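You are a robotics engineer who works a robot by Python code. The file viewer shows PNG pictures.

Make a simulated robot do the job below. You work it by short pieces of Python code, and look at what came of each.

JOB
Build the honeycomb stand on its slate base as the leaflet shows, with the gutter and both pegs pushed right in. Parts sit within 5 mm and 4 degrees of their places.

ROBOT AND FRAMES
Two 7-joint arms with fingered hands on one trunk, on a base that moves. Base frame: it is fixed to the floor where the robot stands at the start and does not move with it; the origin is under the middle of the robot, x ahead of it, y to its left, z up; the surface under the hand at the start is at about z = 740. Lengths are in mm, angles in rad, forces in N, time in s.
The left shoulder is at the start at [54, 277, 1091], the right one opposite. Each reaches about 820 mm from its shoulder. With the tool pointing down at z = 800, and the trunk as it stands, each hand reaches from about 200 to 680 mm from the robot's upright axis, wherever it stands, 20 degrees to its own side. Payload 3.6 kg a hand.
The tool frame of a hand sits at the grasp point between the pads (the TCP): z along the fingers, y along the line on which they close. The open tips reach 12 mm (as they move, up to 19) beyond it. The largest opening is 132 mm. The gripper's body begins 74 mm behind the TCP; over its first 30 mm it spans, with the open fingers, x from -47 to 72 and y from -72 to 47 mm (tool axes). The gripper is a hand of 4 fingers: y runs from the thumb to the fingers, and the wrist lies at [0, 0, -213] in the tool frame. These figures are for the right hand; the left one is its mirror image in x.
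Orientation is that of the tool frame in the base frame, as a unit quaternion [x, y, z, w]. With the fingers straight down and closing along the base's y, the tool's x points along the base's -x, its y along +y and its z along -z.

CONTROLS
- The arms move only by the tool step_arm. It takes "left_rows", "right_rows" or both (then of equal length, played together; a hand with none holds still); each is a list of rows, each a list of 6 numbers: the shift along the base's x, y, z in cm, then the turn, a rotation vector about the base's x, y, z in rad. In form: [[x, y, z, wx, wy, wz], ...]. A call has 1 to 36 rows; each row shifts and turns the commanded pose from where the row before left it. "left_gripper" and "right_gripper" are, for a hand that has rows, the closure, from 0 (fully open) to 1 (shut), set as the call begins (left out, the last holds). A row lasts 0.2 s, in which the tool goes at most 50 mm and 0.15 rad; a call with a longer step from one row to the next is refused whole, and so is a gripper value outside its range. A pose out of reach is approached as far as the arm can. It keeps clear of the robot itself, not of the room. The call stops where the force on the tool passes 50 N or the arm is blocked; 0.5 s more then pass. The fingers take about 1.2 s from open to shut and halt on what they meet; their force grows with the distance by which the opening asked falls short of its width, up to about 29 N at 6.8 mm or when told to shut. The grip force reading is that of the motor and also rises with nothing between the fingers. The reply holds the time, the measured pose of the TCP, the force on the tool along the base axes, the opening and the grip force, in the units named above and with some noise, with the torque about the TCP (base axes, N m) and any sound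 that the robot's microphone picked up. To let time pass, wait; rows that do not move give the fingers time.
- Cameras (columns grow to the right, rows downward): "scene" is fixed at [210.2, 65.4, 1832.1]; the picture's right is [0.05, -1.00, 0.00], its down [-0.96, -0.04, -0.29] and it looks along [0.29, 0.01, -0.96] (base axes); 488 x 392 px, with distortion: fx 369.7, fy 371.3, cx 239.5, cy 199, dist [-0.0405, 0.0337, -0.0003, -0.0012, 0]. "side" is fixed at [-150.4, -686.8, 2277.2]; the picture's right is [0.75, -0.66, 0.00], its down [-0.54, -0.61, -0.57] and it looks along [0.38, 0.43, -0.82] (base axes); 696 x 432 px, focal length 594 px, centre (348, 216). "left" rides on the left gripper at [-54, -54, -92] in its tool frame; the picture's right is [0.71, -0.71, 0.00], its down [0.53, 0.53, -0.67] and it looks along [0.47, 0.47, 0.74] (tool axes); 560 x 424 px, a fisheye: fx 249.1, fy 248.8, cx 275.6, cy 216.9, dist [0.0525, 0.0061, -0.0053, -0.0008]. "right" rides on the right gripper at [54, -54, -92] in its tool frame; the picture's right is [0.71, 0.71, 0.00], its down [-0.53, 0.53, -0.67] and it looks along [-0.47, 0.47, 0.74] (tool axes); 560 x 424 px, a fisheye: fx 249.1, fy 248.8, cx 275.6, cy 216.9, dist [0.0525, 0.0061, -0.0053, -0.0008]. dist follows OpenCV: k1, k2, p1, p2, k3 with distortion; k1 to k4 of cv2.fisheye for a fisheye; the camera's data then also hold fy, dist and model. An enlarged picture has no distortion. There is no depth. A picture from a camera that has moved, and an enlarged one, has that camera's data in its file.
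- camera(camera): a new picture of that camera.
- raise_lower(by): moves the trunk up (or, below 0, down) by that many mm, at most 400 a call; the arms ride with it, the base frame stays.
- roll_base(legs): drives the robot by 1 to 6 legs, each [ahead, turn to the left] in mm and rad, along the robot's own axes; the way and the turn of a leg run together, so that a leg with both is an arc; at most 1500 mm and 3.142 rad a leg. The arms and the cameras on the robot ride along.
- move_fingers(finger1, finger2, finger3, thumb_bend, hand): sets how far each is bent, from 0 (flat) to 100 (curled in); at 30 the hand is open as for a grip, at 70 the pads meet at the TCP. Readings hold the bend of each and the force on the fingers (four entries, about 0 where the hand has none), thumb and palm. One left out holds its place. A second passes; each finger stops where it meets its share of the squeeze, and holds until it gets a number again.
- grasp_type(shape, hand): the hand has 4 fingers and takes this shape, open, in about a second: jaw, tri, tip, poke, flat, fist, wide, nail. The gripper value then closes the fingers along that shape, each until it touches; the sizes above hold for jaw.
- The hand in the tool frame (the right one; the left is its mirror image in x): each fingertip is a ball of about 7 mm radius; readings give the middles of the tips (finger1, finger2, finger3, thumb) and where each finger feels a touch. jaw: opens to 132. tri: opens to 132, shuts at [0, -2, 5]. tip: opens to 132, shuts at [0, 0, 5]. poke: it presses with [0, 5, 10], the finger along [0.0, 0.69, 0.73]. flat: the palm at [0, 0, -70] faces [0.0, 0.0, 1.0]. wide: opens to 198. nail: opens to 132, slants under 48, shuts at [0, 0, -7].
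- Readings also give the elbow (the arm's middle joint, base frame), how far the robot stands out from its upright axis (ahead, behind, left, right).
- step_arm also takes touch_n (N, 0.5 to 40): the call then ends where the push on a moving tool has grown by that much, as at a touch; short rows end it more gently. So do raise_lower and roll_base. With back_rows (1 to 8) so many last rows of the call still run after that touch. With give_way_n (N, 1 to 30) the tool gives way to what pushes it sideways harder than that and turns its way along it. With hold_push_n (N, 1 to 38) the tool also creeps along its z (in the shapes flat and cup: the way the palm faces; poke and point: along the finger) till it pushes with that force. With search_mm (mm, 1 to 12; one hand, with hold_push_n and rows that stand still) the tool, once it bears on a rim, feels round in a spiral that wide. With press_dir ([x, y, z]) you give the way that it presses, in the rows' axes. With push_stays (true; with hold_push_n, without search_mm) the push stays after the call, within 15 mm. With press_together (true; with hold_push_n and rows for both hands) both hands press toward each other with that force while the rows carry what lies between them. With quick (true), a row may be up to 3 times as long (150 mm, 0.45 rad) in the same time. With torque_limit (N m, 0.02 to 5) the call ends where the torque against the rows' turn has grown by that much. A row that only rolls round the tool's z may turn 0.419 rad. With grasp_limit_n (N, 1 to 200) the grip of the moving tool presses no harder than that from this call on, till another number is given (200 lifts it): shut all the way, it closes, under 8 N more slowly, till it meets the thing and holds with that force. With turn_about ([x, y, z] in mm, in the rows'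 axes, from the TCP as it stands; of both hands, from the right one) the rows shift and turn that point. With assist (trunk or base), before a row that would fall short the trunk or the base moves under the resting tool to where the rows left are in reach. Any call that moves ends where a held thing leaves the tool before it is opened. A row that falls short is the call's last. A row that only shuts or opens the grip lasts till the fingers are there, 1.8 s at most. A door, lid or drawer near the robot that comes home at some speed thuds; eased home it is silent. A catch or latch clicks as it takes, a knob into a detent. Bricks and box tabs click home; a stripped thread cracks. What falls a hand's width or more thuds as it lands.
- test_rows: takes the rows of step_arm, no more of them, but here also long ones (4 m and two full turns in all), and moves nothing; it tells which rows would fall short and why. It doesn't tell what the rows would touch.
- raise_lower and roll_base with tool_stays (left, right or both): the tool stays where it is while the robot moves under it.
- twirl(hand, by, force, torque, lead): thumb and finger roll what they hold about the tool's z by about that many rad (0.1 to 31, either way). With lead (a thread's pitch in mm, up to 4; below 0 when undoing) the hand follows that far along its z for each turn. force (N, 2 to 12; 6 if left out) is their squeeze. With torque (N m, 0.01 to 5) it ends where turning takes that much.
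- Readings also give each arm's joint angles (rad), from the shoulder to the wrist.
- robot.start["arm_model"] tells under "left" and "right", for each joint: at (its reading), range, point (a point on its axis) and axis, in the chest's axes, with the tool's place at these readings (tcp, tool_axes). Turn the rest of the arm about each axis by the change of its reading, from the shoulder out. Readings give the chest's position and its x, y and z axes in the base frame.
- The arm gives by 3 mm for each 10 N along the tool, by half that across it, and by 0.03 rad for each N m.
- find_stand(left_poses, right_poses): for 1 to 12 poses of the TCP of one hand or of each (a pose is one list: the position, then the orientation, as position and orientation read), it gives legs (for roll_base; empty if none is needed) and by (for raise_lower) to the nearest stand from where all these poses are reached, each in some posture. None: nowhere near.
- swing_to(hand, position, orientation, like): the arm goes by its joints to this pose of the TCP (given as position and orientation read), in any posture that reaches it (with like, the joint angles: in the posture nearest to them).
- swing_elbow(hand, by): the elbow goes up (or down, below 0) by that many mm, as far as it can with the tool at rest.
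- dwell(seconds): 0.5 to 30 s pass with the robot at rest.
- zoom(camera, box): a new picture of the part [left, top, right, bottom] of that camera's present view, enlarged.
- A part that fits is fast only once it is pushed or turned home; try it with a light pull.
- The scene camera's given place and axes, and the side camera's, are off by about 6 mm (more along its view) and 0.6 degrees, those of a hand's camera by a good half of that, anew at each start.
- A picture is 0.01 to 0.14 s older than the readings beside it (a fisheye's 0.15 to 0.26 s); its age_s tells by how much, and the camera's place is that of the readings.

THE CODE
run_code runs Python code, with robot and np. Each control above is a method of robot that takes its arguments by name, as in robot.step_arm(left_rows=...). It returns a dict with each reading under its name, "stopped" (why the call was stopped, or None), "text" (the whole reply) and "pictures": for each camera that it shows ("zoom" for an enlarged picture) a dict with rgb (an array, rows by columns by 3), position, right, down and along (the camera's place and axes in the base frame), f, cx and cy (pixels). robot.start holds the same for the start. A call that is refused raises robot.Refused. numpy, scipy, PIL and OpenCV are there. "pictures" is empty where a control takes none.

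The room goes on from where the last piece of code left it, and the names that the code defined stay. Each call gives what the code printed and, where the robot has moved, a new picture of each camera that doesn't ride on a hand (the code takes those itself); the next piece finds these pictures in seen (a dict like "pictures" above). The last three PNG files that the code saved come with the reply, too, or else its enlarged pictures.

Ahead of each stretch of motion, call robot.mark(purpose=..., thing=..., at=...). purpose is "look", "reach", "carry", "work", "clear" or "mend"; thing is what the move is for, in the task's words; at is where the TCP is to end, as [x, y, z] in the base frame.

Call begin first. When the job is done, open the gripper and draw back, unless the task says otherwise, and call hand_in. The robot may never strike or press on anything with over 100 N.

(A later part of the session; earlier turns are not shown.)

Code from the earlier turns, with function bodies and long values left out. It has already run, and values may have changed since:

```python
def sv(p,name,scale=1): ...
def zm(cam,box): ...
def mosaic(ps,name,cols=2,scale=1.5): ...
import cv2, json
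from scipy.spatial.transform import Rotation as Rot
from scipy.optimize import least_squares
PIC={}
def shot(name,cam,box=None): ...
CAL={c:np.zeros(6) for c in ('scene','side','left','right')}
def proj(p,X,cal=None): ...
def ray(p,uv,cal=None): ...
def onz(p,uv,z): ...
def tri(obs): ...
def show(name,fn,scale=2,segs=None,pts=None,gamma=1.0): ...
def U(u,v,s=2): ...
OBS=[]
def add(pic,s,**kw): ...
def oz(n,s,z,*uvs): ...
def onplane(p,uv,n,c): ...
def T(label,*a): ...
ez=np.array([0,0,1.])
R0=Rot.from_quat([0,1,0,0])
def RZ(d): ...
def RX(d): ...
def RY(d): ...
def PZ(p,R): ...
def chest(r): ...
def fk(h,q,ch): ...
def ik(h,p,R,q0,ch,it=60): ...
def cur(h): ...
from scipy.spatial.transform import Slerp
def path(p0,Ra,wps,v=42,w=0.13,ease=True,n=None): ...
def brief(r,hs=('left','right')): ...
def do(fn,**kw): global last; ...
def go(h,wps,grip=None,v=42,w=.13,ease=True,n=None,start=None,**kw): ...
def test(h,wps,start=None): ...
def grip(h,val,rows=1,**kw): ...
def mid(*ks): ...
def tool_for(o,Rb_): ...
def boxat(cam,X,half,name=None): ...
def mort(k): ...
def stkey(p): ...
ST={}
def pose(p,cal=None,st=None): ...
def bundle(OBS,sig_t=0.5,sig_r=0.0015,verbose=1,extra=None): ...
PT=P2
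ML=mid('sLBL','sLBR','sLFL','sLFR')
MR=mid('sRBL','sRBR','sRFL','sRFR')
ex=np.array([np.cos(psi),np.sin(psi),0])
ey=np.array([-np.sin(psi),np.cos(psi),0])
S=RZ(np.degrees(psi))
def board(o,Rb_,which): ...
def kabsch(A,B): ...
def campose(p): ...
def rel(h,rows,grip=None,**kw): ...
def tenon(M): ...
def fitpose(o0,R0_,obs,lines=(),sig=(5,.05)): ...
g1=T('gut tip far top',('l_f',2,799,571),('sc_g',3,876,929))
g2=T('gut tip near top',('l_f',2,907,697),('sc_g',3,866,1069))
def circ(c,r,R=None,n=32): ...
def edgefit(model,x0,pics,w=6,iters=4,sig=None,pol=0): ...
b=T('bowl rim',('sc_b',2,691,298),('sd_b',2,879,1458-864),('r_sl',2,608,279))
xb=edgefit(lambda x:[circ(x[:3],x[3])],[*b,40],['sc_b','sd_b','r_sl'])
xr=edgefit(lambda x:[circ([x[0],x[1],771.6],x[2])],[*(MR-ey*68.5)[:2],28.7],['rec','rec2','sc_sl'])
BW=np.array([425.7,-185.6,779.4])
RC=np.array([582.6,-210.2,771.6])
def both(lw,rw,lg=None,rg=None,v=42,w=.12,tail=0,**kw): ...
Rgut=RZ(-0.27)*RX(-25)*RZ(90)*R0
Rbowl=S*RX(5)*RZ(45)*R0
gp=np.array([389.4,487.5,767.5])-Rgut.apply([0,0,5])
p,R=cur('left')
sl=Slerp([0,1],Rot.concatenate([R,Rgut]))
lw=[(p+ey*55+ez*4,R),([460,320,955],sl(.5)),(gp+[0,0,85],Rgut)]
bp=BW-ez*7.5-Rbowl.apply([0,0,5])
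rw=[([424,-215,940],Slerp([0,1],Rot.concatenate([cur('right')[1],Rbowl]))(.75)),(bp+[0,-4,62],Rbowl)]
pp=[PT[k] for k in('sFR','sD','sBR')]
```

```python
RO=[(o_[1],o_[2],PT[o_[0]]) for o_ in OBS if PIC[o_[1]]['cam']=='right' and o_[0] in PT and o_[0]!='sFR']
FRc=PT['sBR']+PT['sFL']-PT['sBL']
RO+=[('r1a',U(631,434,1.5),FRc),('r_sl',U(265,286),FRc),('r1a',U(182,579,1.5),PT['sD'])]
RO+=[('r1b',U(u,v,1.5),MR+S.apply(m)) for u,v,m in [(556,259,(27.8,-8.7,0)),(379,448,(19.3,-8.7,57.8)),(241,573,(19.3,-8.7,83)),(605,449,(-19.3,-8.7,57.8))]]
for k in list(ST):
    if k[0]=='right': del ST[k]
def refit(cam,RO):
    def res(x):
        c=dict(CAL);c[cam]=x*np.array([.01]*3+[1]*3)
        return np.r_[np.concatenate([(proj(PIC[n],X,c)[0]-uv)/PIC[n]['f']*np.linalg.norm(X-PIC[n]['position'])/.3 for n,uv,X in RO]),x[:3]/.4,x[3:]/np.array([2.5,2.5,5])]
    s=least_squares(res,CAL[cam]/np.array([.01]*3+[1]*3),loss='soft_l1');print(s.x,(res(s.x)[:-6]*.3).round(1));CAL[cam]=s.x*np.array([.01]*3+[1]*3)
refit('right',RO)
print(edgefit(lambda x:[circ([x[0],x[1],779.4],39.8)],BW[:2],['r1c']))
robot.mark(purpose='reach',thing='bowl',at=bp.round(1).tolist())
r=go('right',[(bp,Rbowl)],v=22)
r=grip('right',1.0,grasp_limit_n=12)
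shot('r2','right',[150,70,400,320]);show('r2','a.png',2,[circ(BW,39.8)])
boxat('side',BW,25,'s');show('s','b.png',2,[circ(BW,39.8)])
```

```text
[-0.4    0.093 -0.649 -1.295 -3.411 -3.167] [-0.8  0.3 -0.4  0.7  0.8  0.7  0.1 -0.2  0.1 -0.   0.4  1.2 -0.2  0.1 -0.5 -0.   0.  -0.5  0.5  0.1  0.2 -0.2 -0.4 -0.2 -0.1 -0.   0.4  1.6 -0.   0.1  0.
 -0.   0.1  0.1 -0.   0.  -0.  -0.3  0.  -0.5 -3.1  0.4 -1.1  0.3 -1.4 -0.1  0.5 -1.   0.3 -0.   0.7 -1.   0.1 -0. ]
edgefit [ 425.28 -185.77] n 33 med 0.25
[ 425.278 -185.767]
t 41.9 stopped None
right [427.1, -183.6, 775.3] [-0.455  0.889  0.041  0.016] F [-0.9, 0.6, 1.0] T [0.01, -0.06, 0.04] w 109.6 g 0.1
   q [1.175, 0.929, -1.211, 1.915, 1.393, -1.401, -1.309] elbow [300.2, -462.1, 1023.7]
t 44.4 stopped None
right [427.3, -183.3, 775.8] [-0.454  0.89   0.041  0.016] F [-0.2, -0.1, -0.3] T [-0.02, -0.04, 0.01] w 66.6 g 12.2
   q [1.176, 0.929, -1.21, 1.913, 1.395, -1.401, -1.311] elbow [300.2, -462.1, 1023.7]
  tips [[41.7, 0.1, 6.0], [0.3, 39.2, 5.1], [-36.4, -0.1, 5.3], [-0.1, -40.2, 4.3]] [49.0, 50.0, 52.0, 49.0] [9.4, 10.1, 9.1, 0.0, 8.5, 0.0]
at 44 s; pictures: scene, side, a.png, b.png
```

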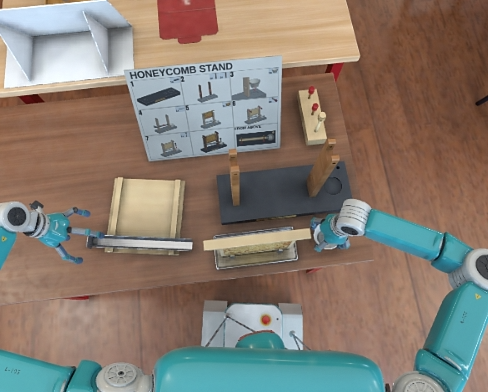

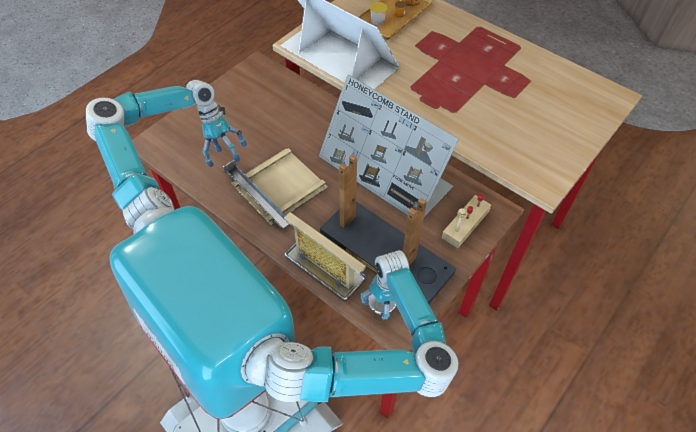

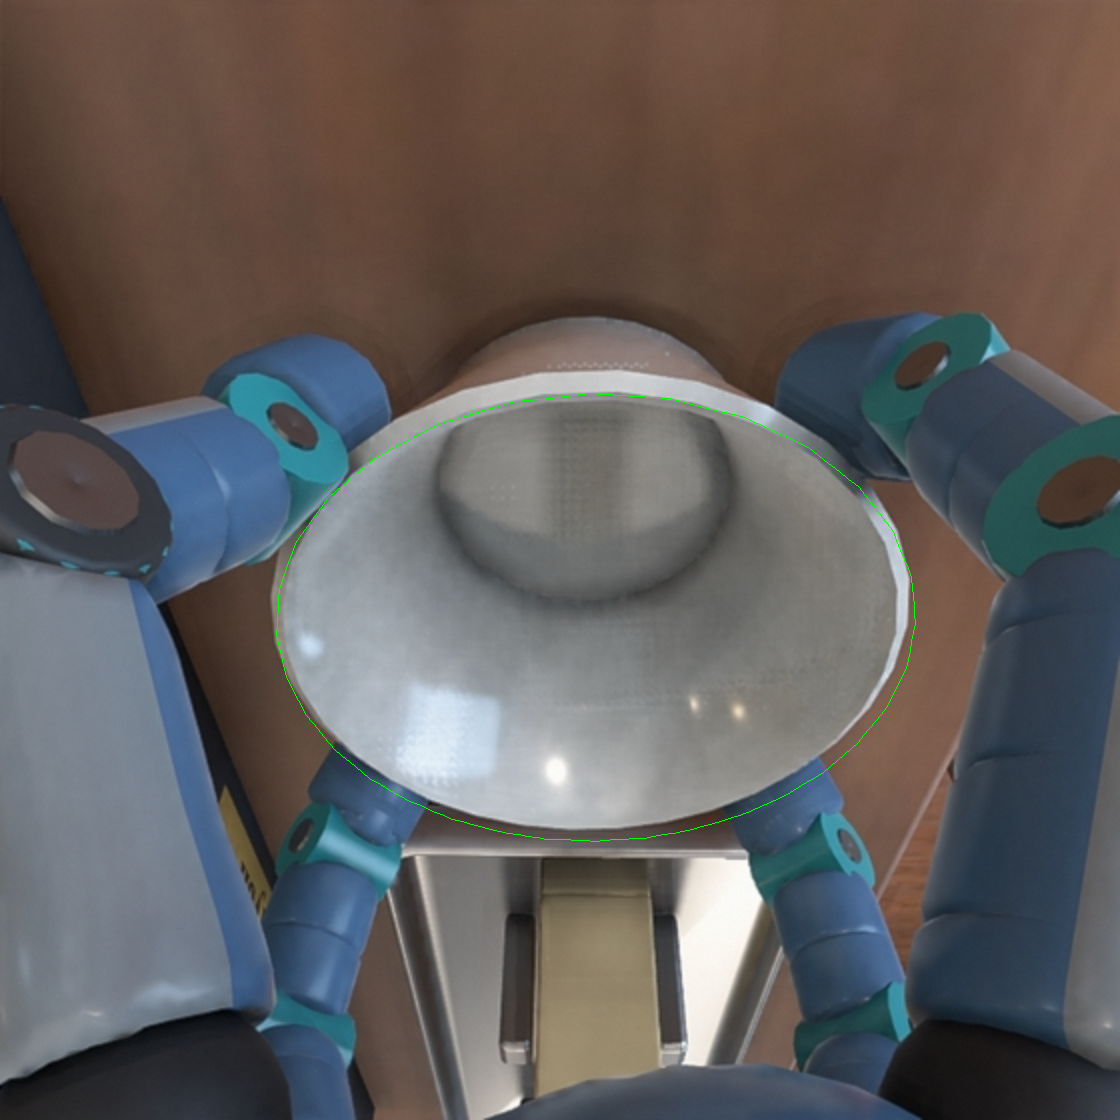

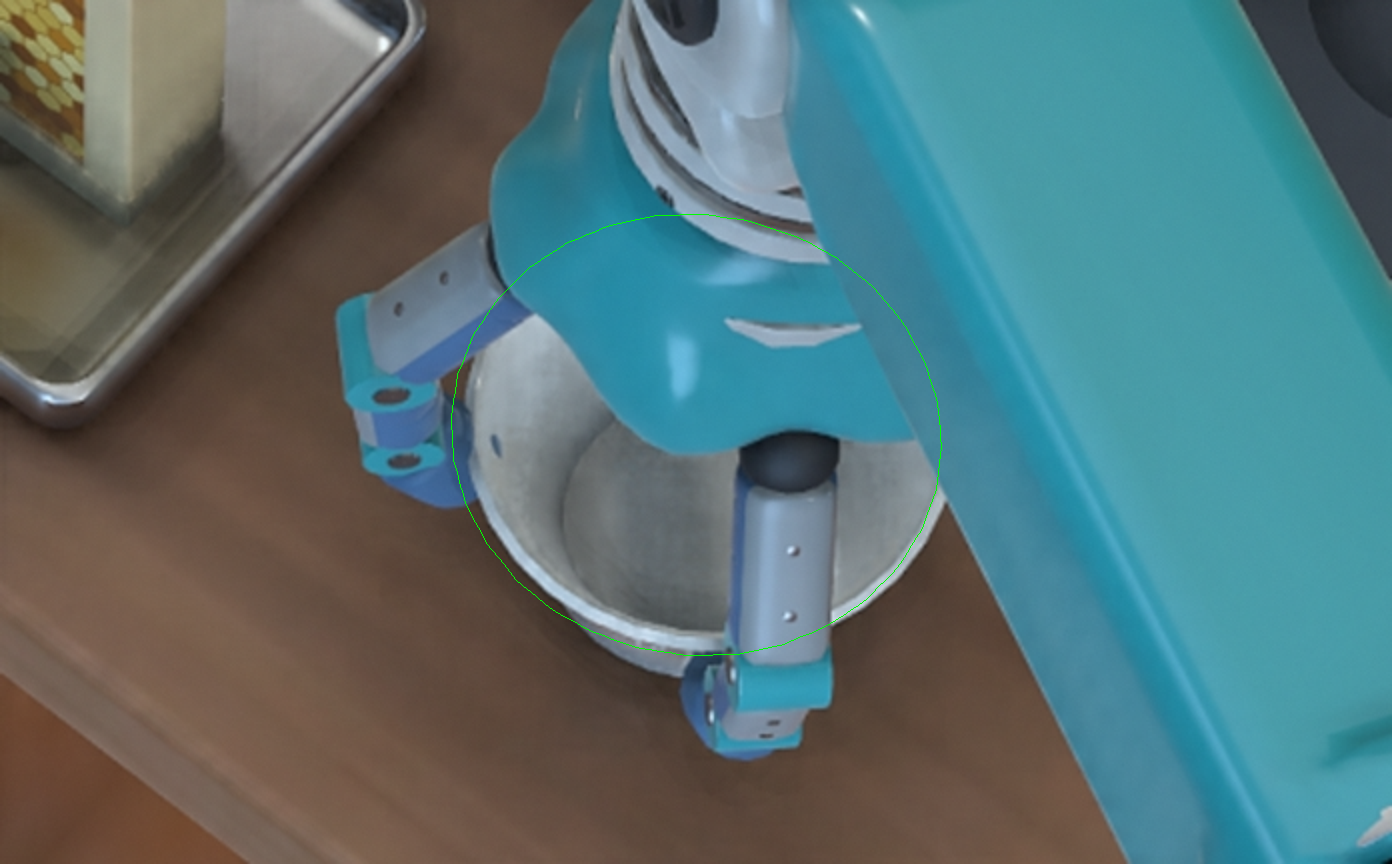

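```python
p,R=cur('right')
def SP(a,b,z,M=None): return (MR if M is None else M)*[1,1,0]+ex*a+ey*b+ez*z
xb2=edgefit(lambda x:[circ(x[:3],39.8)],BW+[1,-1.5,0],['r2'],w=10,sig=np.array([3,3,.3]))
off=p-xb2; print(off)
wps=[(p+[0,-3,40],R),(SP(-100,-70,838),R),(SP(-25,-71,835),R),(RC+ez*(37.8+9)+off,R)]
rows,X,Q=path(p,R,wps,v=28);print(S.inv().apply(X-MR).round())
robot.mark(purpose='carry',thing='bowl',at=(RC+ez*31.8+off).round(1).tolist())
r=do('step_arm',right_rows=rows+[[0]*6]*2);brief(r,('right',))
p2,R2=cur('right');bc=p2-(R2*R.inv()).apply(off);print(bc,bc-RC)
sg=[circ(bc,39.8),circ(bc-ez*37.8,27),circ(RC,28.5)]
shot('r3','right',[150,50,400,300]);show('r3','a.png',2,sg,gamma=.8)
boxat('scene',RC+ez*30,24,'s3');show('s3','b.png',2.5,sg,gamma=.8)
boxat('side',RC+ez*30,22,'s4');show('s4','c.png',2,sg,gamma=.8)
```

```text
edgefit [ 426.64 -186.77  777.55] n 32 med 0.42
[ 0.663  3.467 -1.752]
[[-150.  -17.    4.]
 [-150.  -18.   14.]
 [-150.  -19.   38.]
 [-146.  -28.   52.]
 [-127.  -52.   62.]
 [-103.  -69.   66.]
 [ -78.  -72.   66.]
 [ -50.  -72.   65.]
 [ -24.  -71.   63.]
 [  -5.  -67.   51.]
 [   1.  -65.   45.]]
t 47.3 stopped None
right [584.6, -207.6, 816.7] [-0.455  0.889  0.042  0.017] F [-0.3, -0.7, -1.4] T [0.01, 0.0, -0.03] w 66.3 g 11.8
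   q [1.353, 0.705, -1.166, 1.143, 1.52, -1.482, -1.831] elbow [345.9, -389.0, 1046.1]
[ 583.944 -211.074  818.442] [ 1.344 -0.874 46.842]
at 47 s; pictures: scene, side, a.png, b.png, c.png
```

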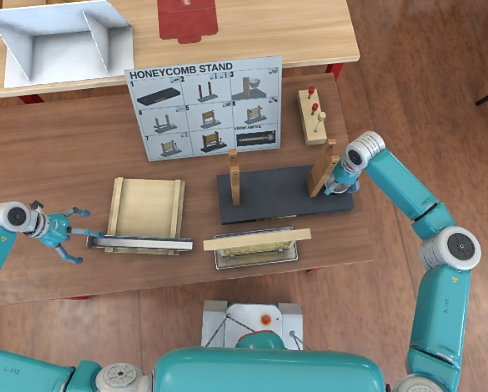

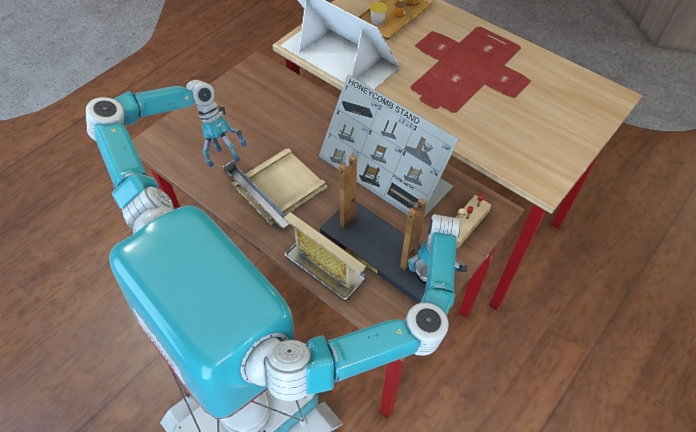

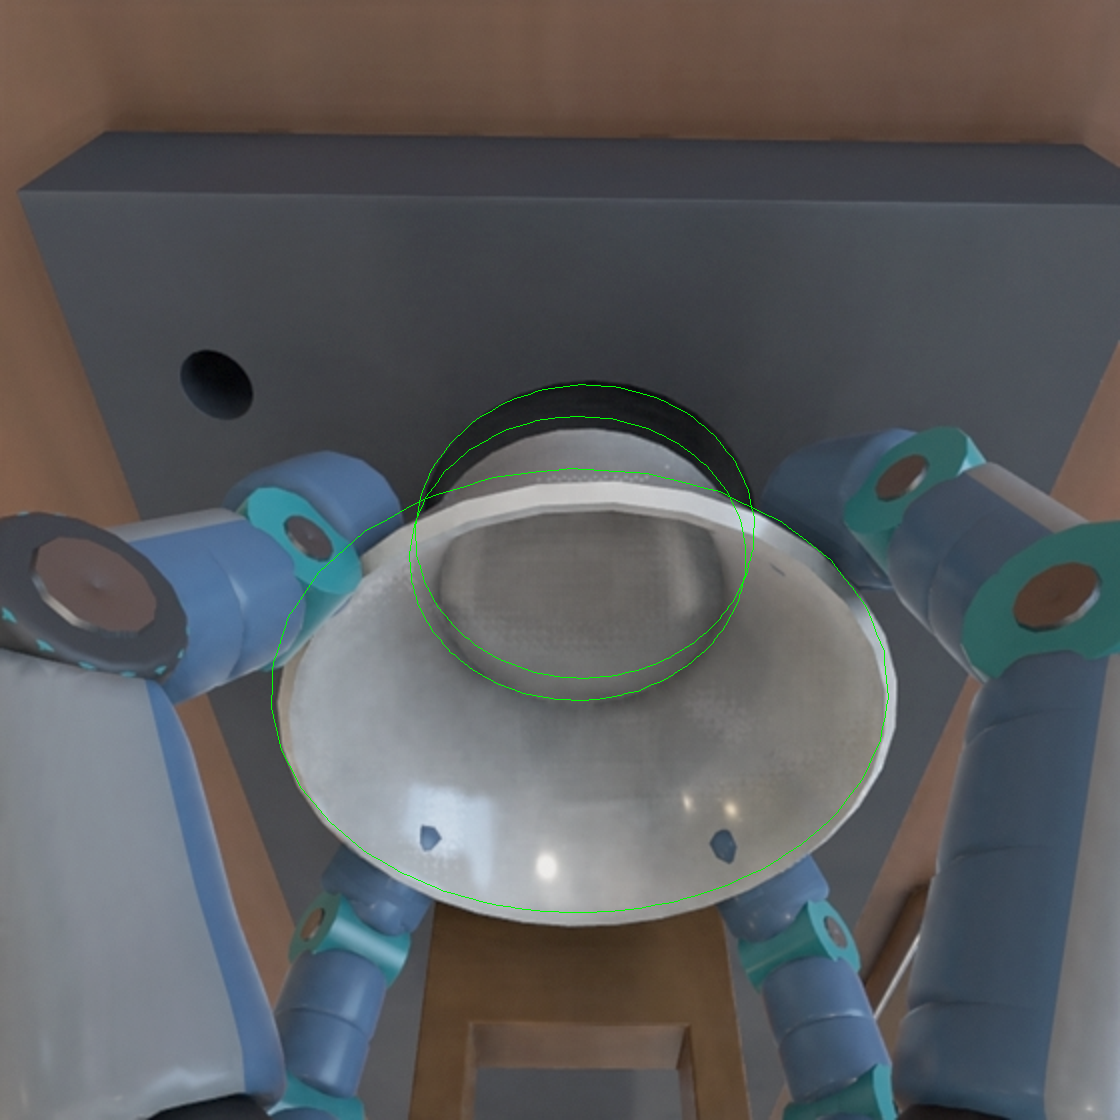

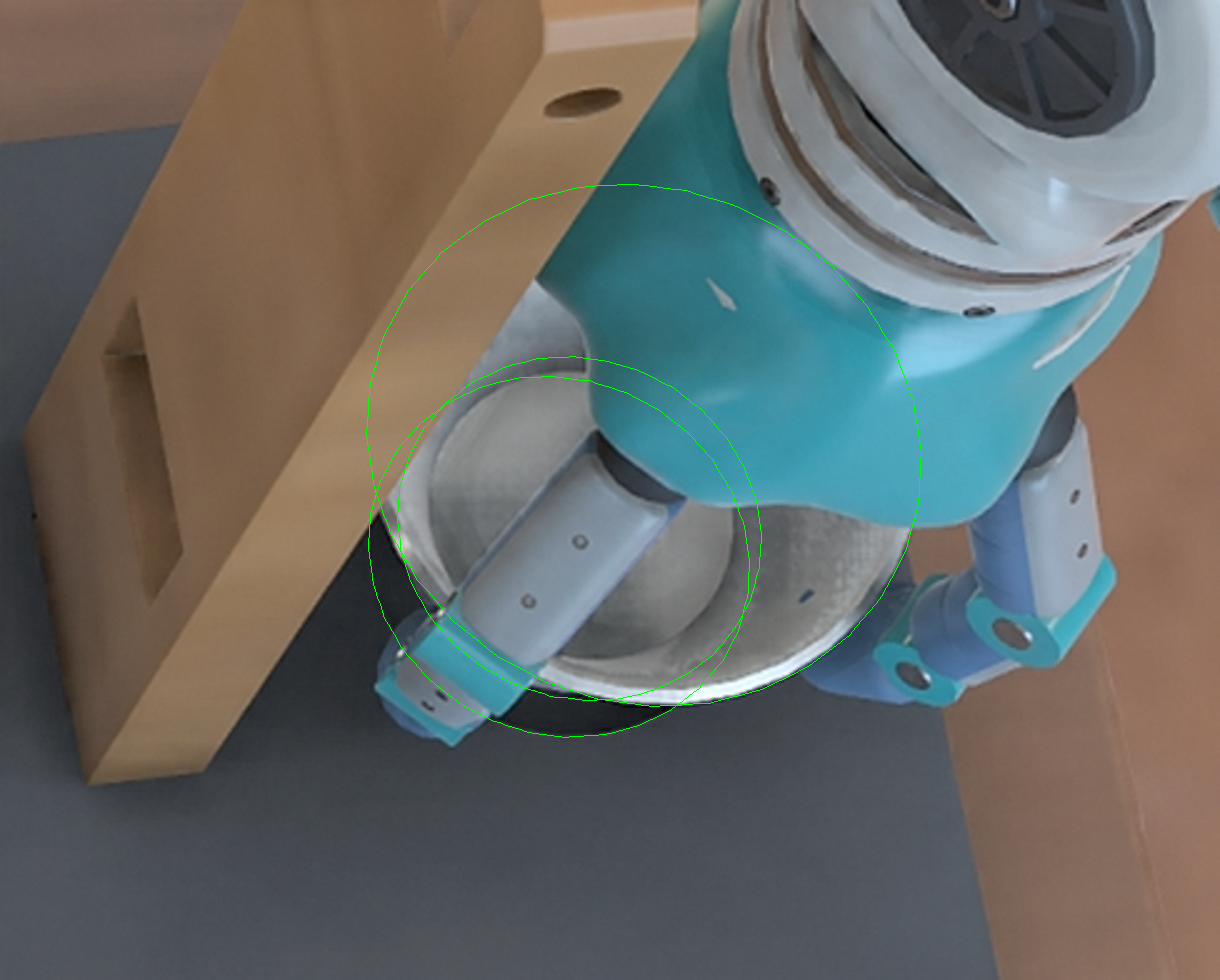

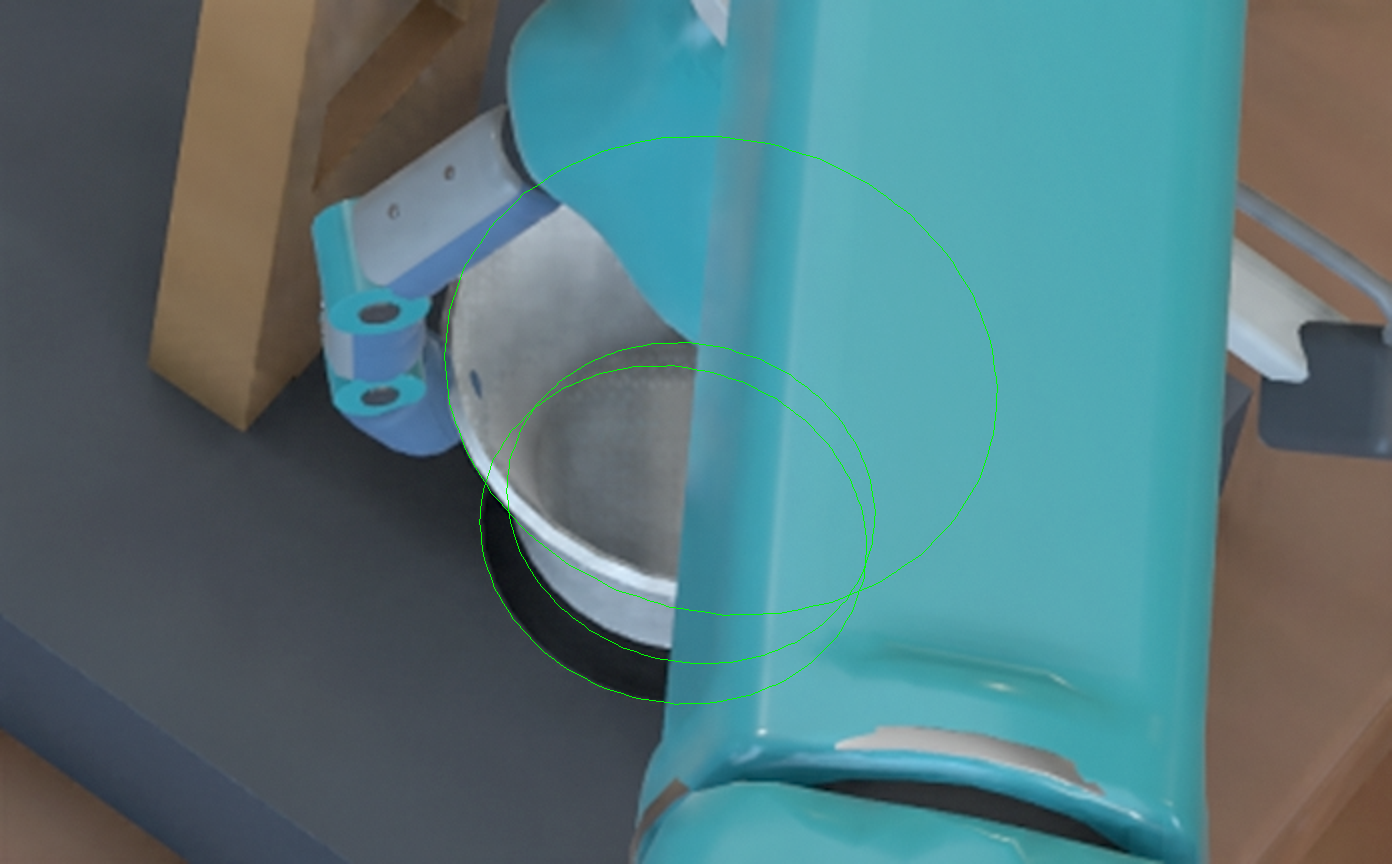

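```python
def fitcurves(model,x0,pts,sig):
    """pts: (pic,scale,curve index,[(u,v),..])"""
    def res(x):
        M=model(x);r=[]
        for n,s,ci,uvs in pts:
            L=proj(PIC[n],M[ci])
            for u,v in uvs:
                q=np.array(U(u,v,s));k=min(np.argmin(np.linalg.norm((L[1:]+L[:-1])/2-q,axis=1)),len(L)-2);t=L[k+1]-L[k];t/=np.linalg.norm(t);r.append(t[0]*(q-L[k])[1]-t[1]*(q-L[k])[0])
        return np.r_[r,(x-x0)/sig]
    s=least_squares(res,np.array(x0,float),loss='soft_l1',f_scale=1.5);print('fit',s.x.round(2),res(s.x)[:-len(x0)].round(1));return s.x
def bowlm(x):
    R=Rot.from_rotvec([x[3]/57.3,x[4]/57.3,0]);return [circ(x[:3],39.8,R,120),circ(x[:3]+R.apply([0,0,-37.6]),27,R,120)]
x=fitcurves(bowlm,np.r_[bc,0,0],[('r3',2,0,[(600,481),(897,700),(590,926),(279,700),(800,860)]),('r3',2,1,[(590,429),(480,466),(690,466)]),('s3',2.5,0,[(381,508),(660,705),(820,660),(908,540)]),('s4',2,0,[(438,330),(480,480),(600,575),(675,597)]),('s4',2,1,[(540,575),(670,650)])],np.array([5,5,5,5,5.]))
foot=bowlm(x)[1][:-1].mean(0);print('foot-recess',foot-RC)
```

```text
fit [ 583.34 -210.39  820.53    0.58   -0.31] [ 1.7  1.4 -1.  -3.4 -1.3  1.  -3.1 -0.7 -0.4 -0.6  0.5 -0.1  1.1  0.9 -1.3 -2.9 -2.  -1.1]
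foot-recess [ 0.941  0.189 11.335]
at 47 s; pictures: none, as the robot has not moved
```

```python
z0=cur('right')[0][2]
r=rel('right',[[-.8,0,-4],[0,0,-4],[0,0,-4],[0,0,-3],[0,0,-2],[0,0,-2],[0,0,-1.5]],touch_n=4)
print('went down',z0-cur('right')[0][2])
boxat('scene',RC+ez*30,24,'s3');sg=[circ(RC+ez*31.6,39.8),circ(RC,28.5)];show('s3','b.png',2.5,sg,gamma=.8)
shot('r3','right',[150,50,400,300]);show('r3','a.png',2,sg,gamma=.8)
```

```text
t 49.3 stopped stopped in row 7 (right hand): the force on the tool changed by as much as was asked; the commanded pose now lies on the row's line, as far along as the tool got
right [582.3, -208.1, 798.4] [-0.455  0.889  0.041  0.016] F [0.4, 0.1, 0.9] T [0.01, 0.02, 0.0] w 66.3 g 12.1
   q [1.328, 0.695, -1.171, 1.138, 1.503, -1.457, -1.833] elbow [343.9, -390.1, 1037.1]
went down 18.300000000000068
at 49 s; pictures: scene, side, b.png, a.png
```

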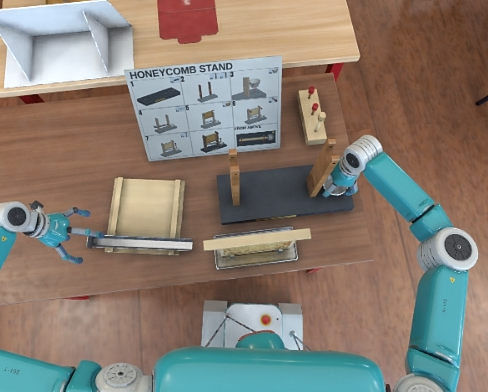

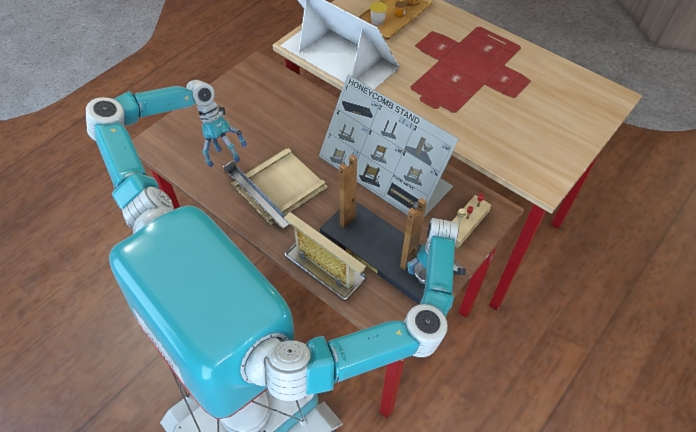

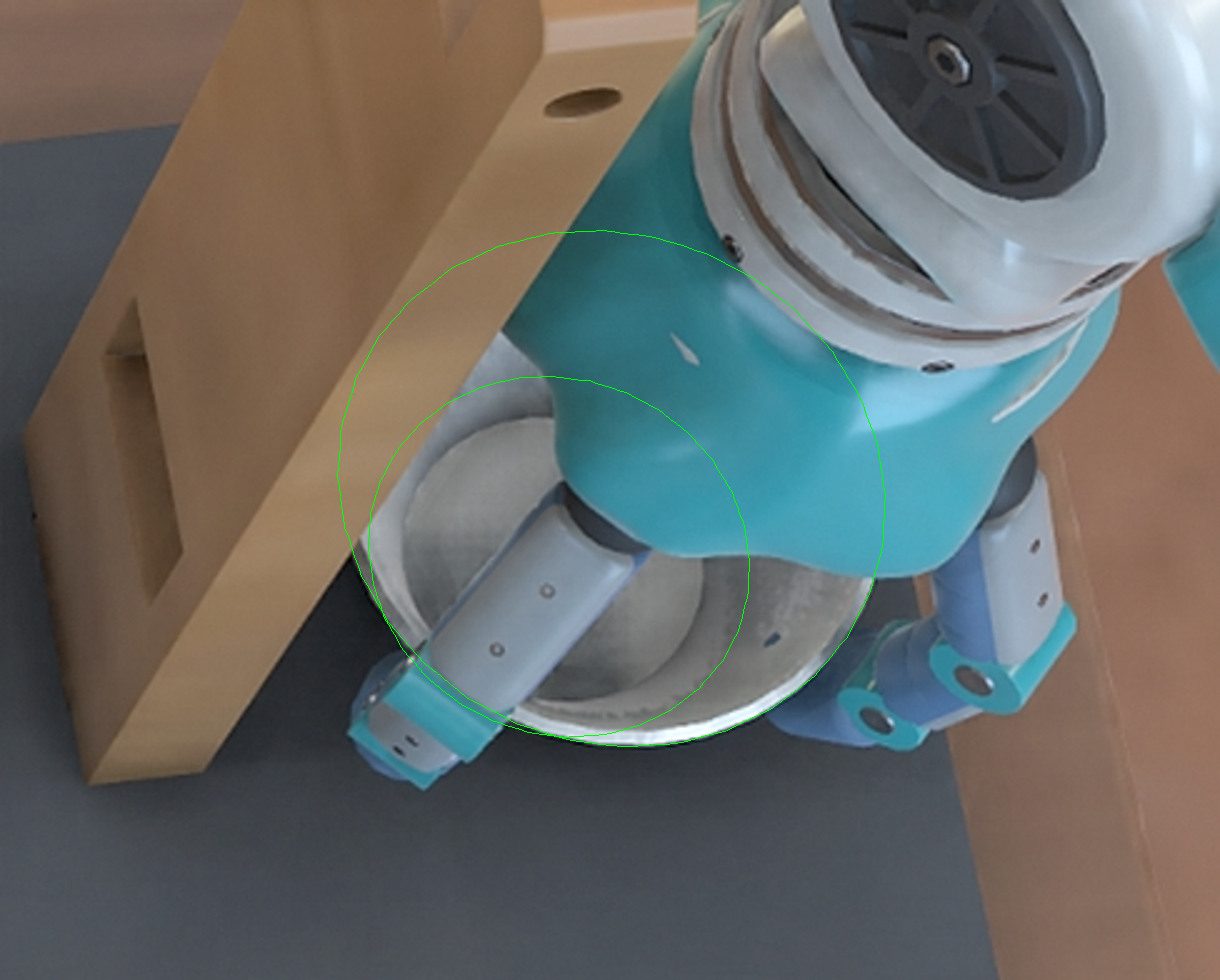

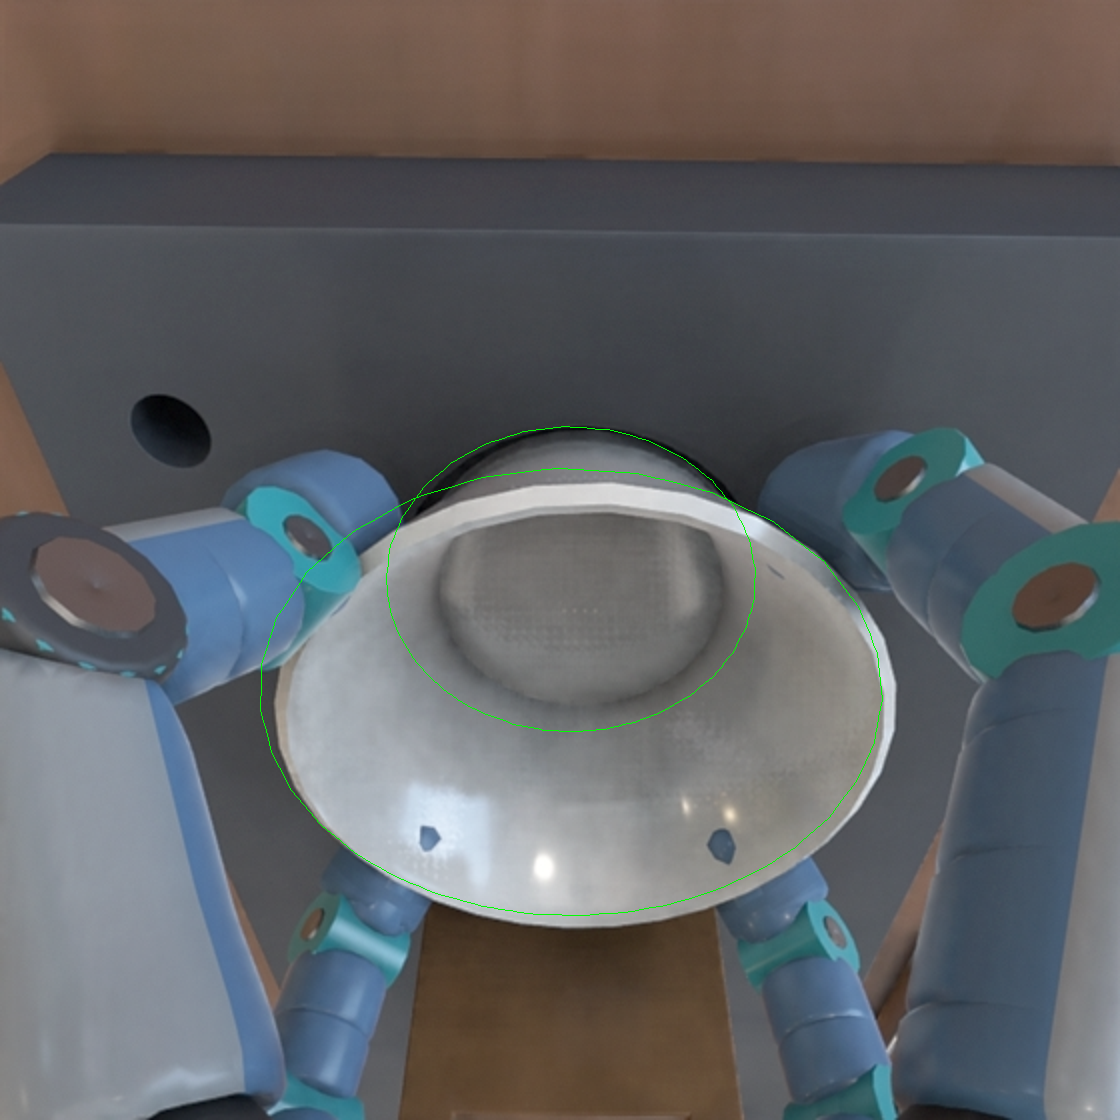

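```python
robot.mark(purpose='clear',thing='bowl',at=SP(-60,-140,905).round(1).tolist())
r=grip('right',0.32,grasp_limit_n=200)
p,R=cur('right')
rw=[(p+R.apply([0,0,-42]),R),(SP(-60,-140,905),R)]
lw=[(gp+[0,0,25],Rgut),(gp,Rgut)]
robot.mark(purpose='reach',thing='gutter',at=gp.round(1).tolist())
r=both(lw,rw,lg=0.585,v=24,tail=2)
p,R=cur('left');print(p-gp,(R*Rgut.inv()).as_rotvec(degrees=True));tips=p+R.apply(r['left_fingertips']);print(tips,r['left_bend'])
def gutter(o,R):
    # origin: bottom centre at the plate's inner face; -y to the tip
    L=294;segs=[]
    for a,b in((-17.4,12.4),(17.4,12.4),(-10.3,0.6),(10.3,0.6)): segs.append([(a,0,b),(a,-L,b)])
    for y in(0,-L): segs.append([(-17.4,y,12.4),(-10.3,y,.6),(10.3,y,.6),(17.4,y,12.4)])
    for y in(0,2): segs.append([(-22.5,y,0),(22.5,y,0),(22.5,y,34.8),(-22.5,y,34.8),(-22.5,y,0)])
    return [np.asarray(o)+R.apply(s) for s in segs]
og=np.array([389.3,498.6,756.8]);Rgg=RZ(-0.26)
shot('l7','left',[170,90,400,320]);show('l7','a.png',2,gutter(og,Rgg),tips)
boxat('side',og+[0,0,30],25,'s');show('s','b.png',2,gutter(og,Rgg),tips)
boxat('scene',RC+ez*30,24,'s3');show('s3','c.png',2.5,[circ(RC+ez*31.2,39.8)])
```

```text
t 50.6 stopped None
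right [582.2, -208.1, 798.1] [-0.455  0.889  0.041  0.016] F [0.3, -0.3, -0.8] T [0.02, 0.0, 0.0] w 87.0 g 0.1
   q [1.328, 0.695, -1.171, 1.14, 1.503, -1.457, -1.833] elbow [346.1, -388.0, 1036.3]
  tips [[51.2, 0.3, 5.0], [-0.2, 50.9, 4.9], [-51.3, -1.0, 5.5], [0.1, -50.8, 4.7]] [43.0, 43.0, 43.0, 45.0] [0.1, 0.1, 0.0, 0.0, 0.0, 0.1]
t 52.7 stopped None
left [388.9, 490.2, 772.1] [-0.689  0.692 -0.149 -0.155] F [-0.4, -0.8, 0.5] T [-0.01, -0.01, -0.01] w 54.1 g 0.0
   q [0.55, 1.562, -0.841, 1.552, -1.068, 1.18, -0.051] elbow [119.2, 586.0, 1072.5]
right [533.9, -291.0, 908.6] [-0.455  0.889  0.041  0.016] F [-0.5, -0.5, 0.5] T [0.0, -0.02, 0.01] w 86.8 g 0.0
   q [1.354, 1.042, -1.056, 1.473, 1.635, -1.625, -1.803] elbow [299.9, -474.7, 1089.3]
[-0.51   0.587  0.068] [ 0.172  0.422 -0.073]
[[389.635 519.952 752.818]
 [354.655 487.621 768.241]
 [388.974 456.649 782.223]
 [423.157 488.427 767.504]] [54.0, 54.0, 54.0, 54.0]
at 53 s; pictures: scene, side, a.png, b.png, c.png
```

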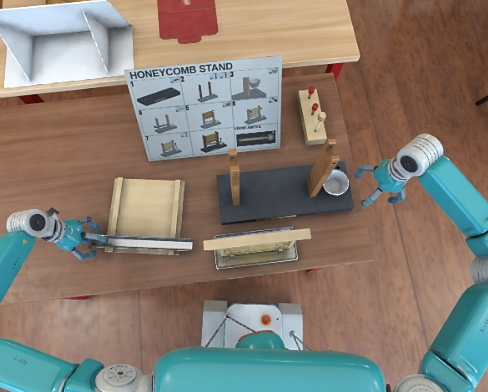

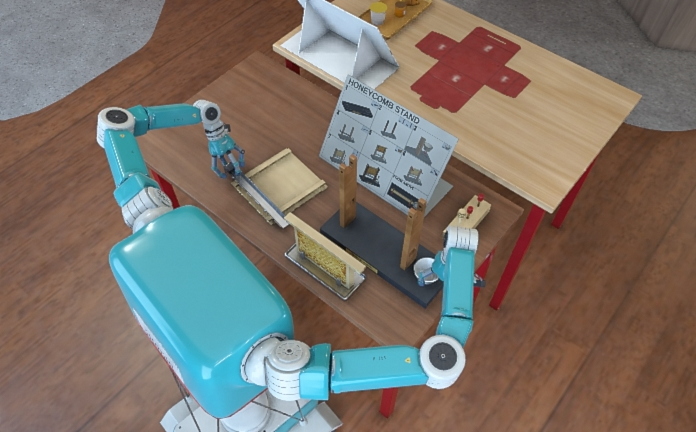

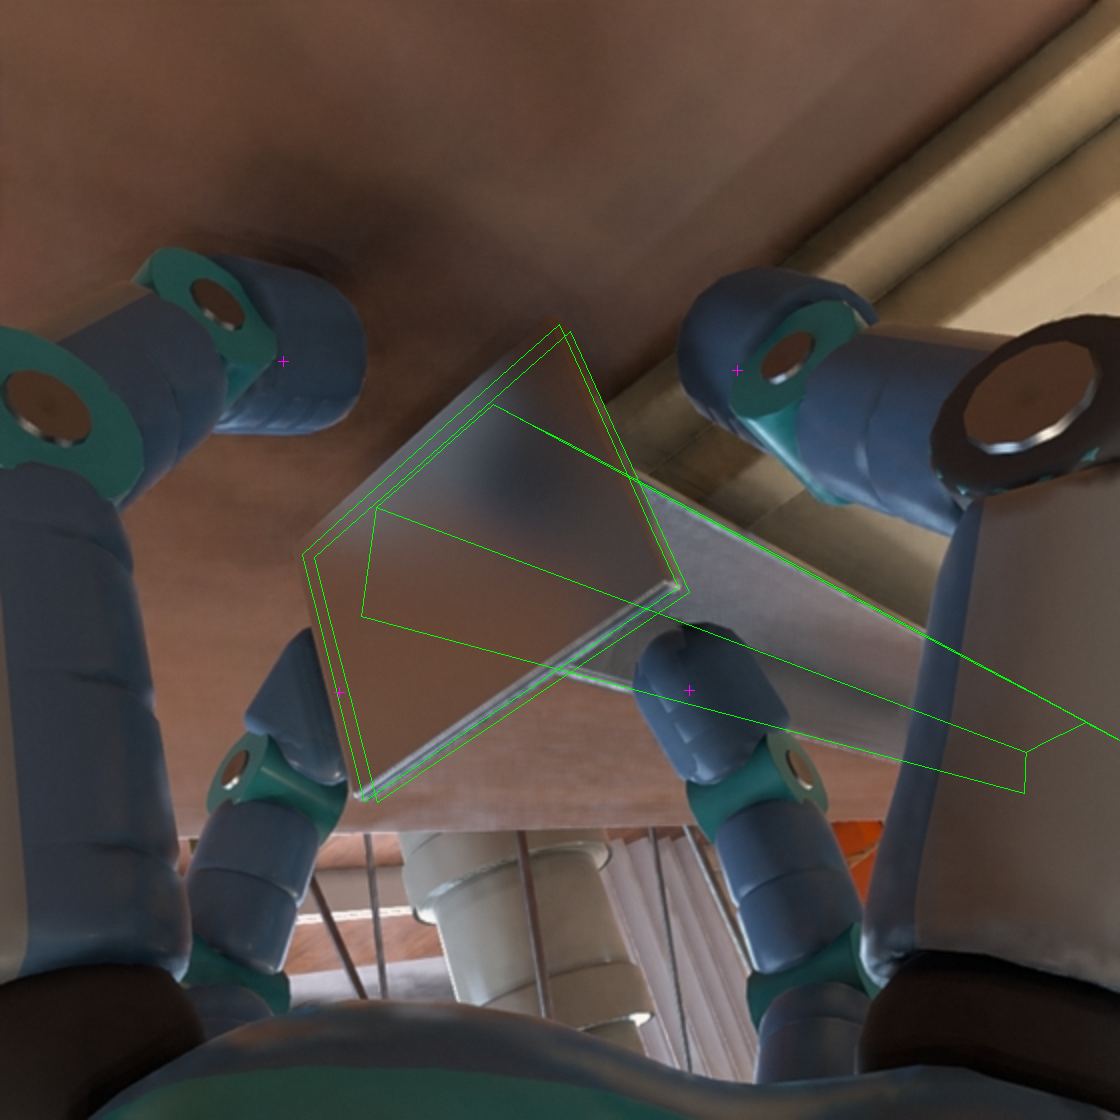

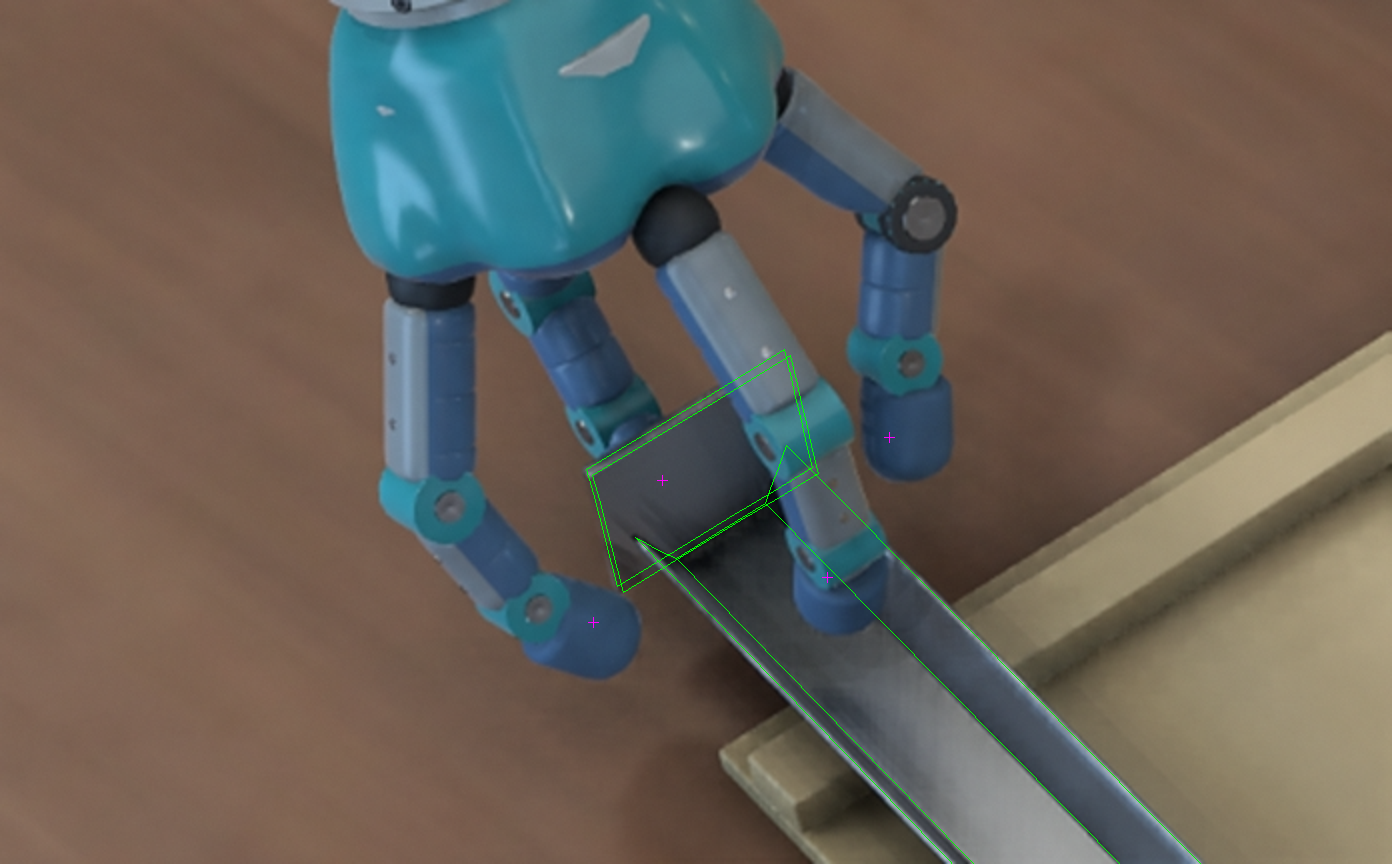

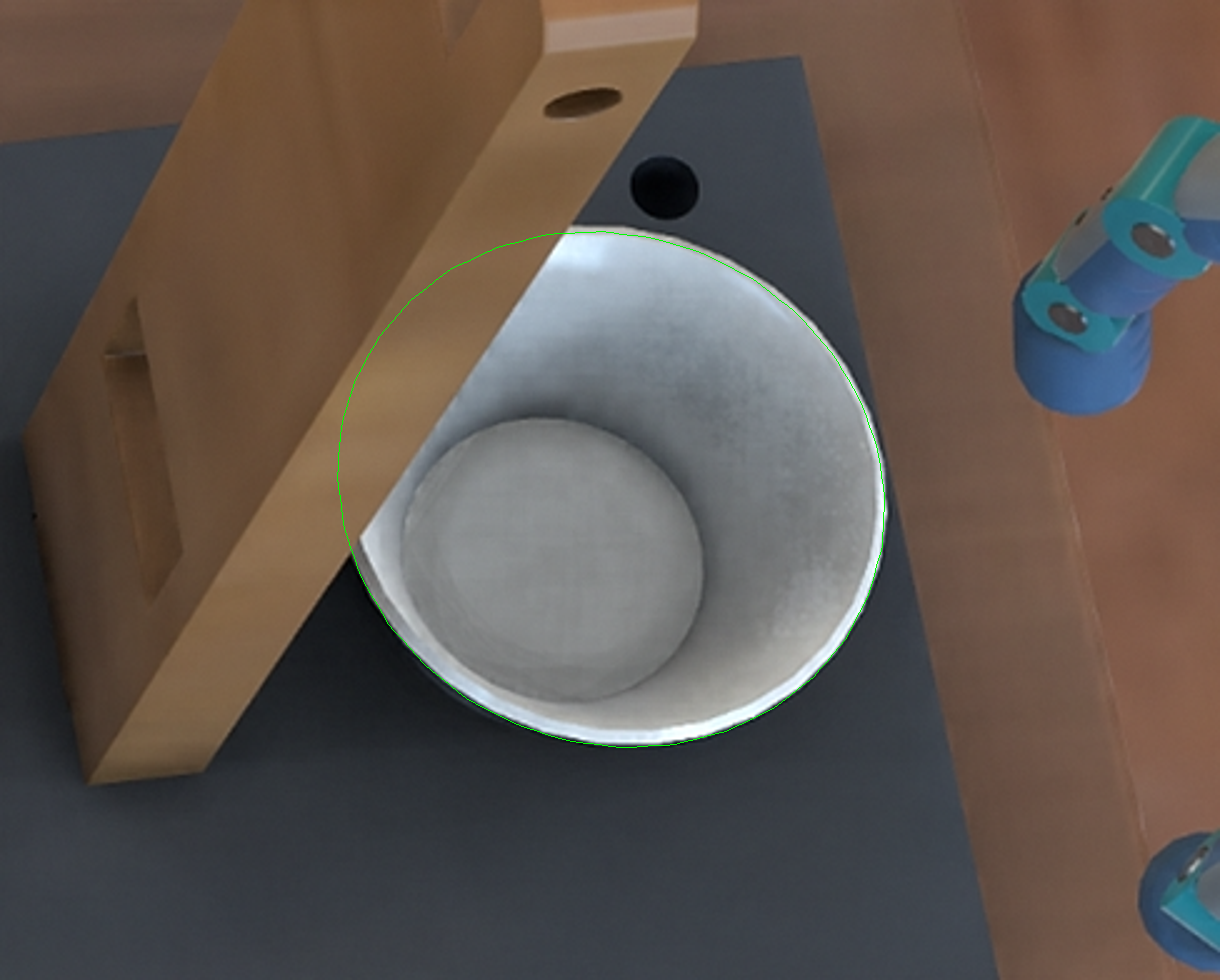

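```python
def fing(h,**kw):
    r=do('move_fingers',hand=h,**kw);brief(r,(h,));p,R=cur(h);print('  bend',r[h+'_bend'],'F',r[h+'_finger forces']);print((p+R.apply(r[h+'_fingertips'])).round(1).tolist(),r.get(h+'_touch'));return r
r=fing('left',finger2=70,thumb_bend=70,finger3=72,finger1=58)
shot('l8','left',[170,90,400,320]);show('l8','a.png',2,gutter(og,Rgg))
boxat('side',og+[0,0,30],25,'s');show('s','b.png',2,gutter(og,Rgg))
boxat('scene',og+[0,-150,10],45,'s3');show('s3','c.png',2.5,gutter(og,Rgg))
```

```text
t 54.0 stopped None
left [388.9, 490.1, 772.4] [-0.688  0.692 -0.152 -0.156] F [-0.5, -0.9, 0.1] T [-0.07, -0.01, -0.05] w 14.7 g 19.7
   q [0.55, 1.562, -0.841, 1.552, -1.066, 1.18, -0.054] elbow [119.2, 586.0, 1072.5]
  bend [57.0, 56.0, 63.0, 70.0] F [0.1, 7.2, 12.8, 0.0, 18.9, 0.1]
[[389.3, 512.8, 756.4], [362.7, 485.0, 761.6], [389.1, 472.4, 772.3], [398.2, 486.9, 764.5]] [None, [-2.5, 31.8, -15.1], [16.1, -3.8, 15.2], [0.8, -7.4, 5.0]]
at 54 s; pictures: scene, side, a.png, b.png, c.png
```

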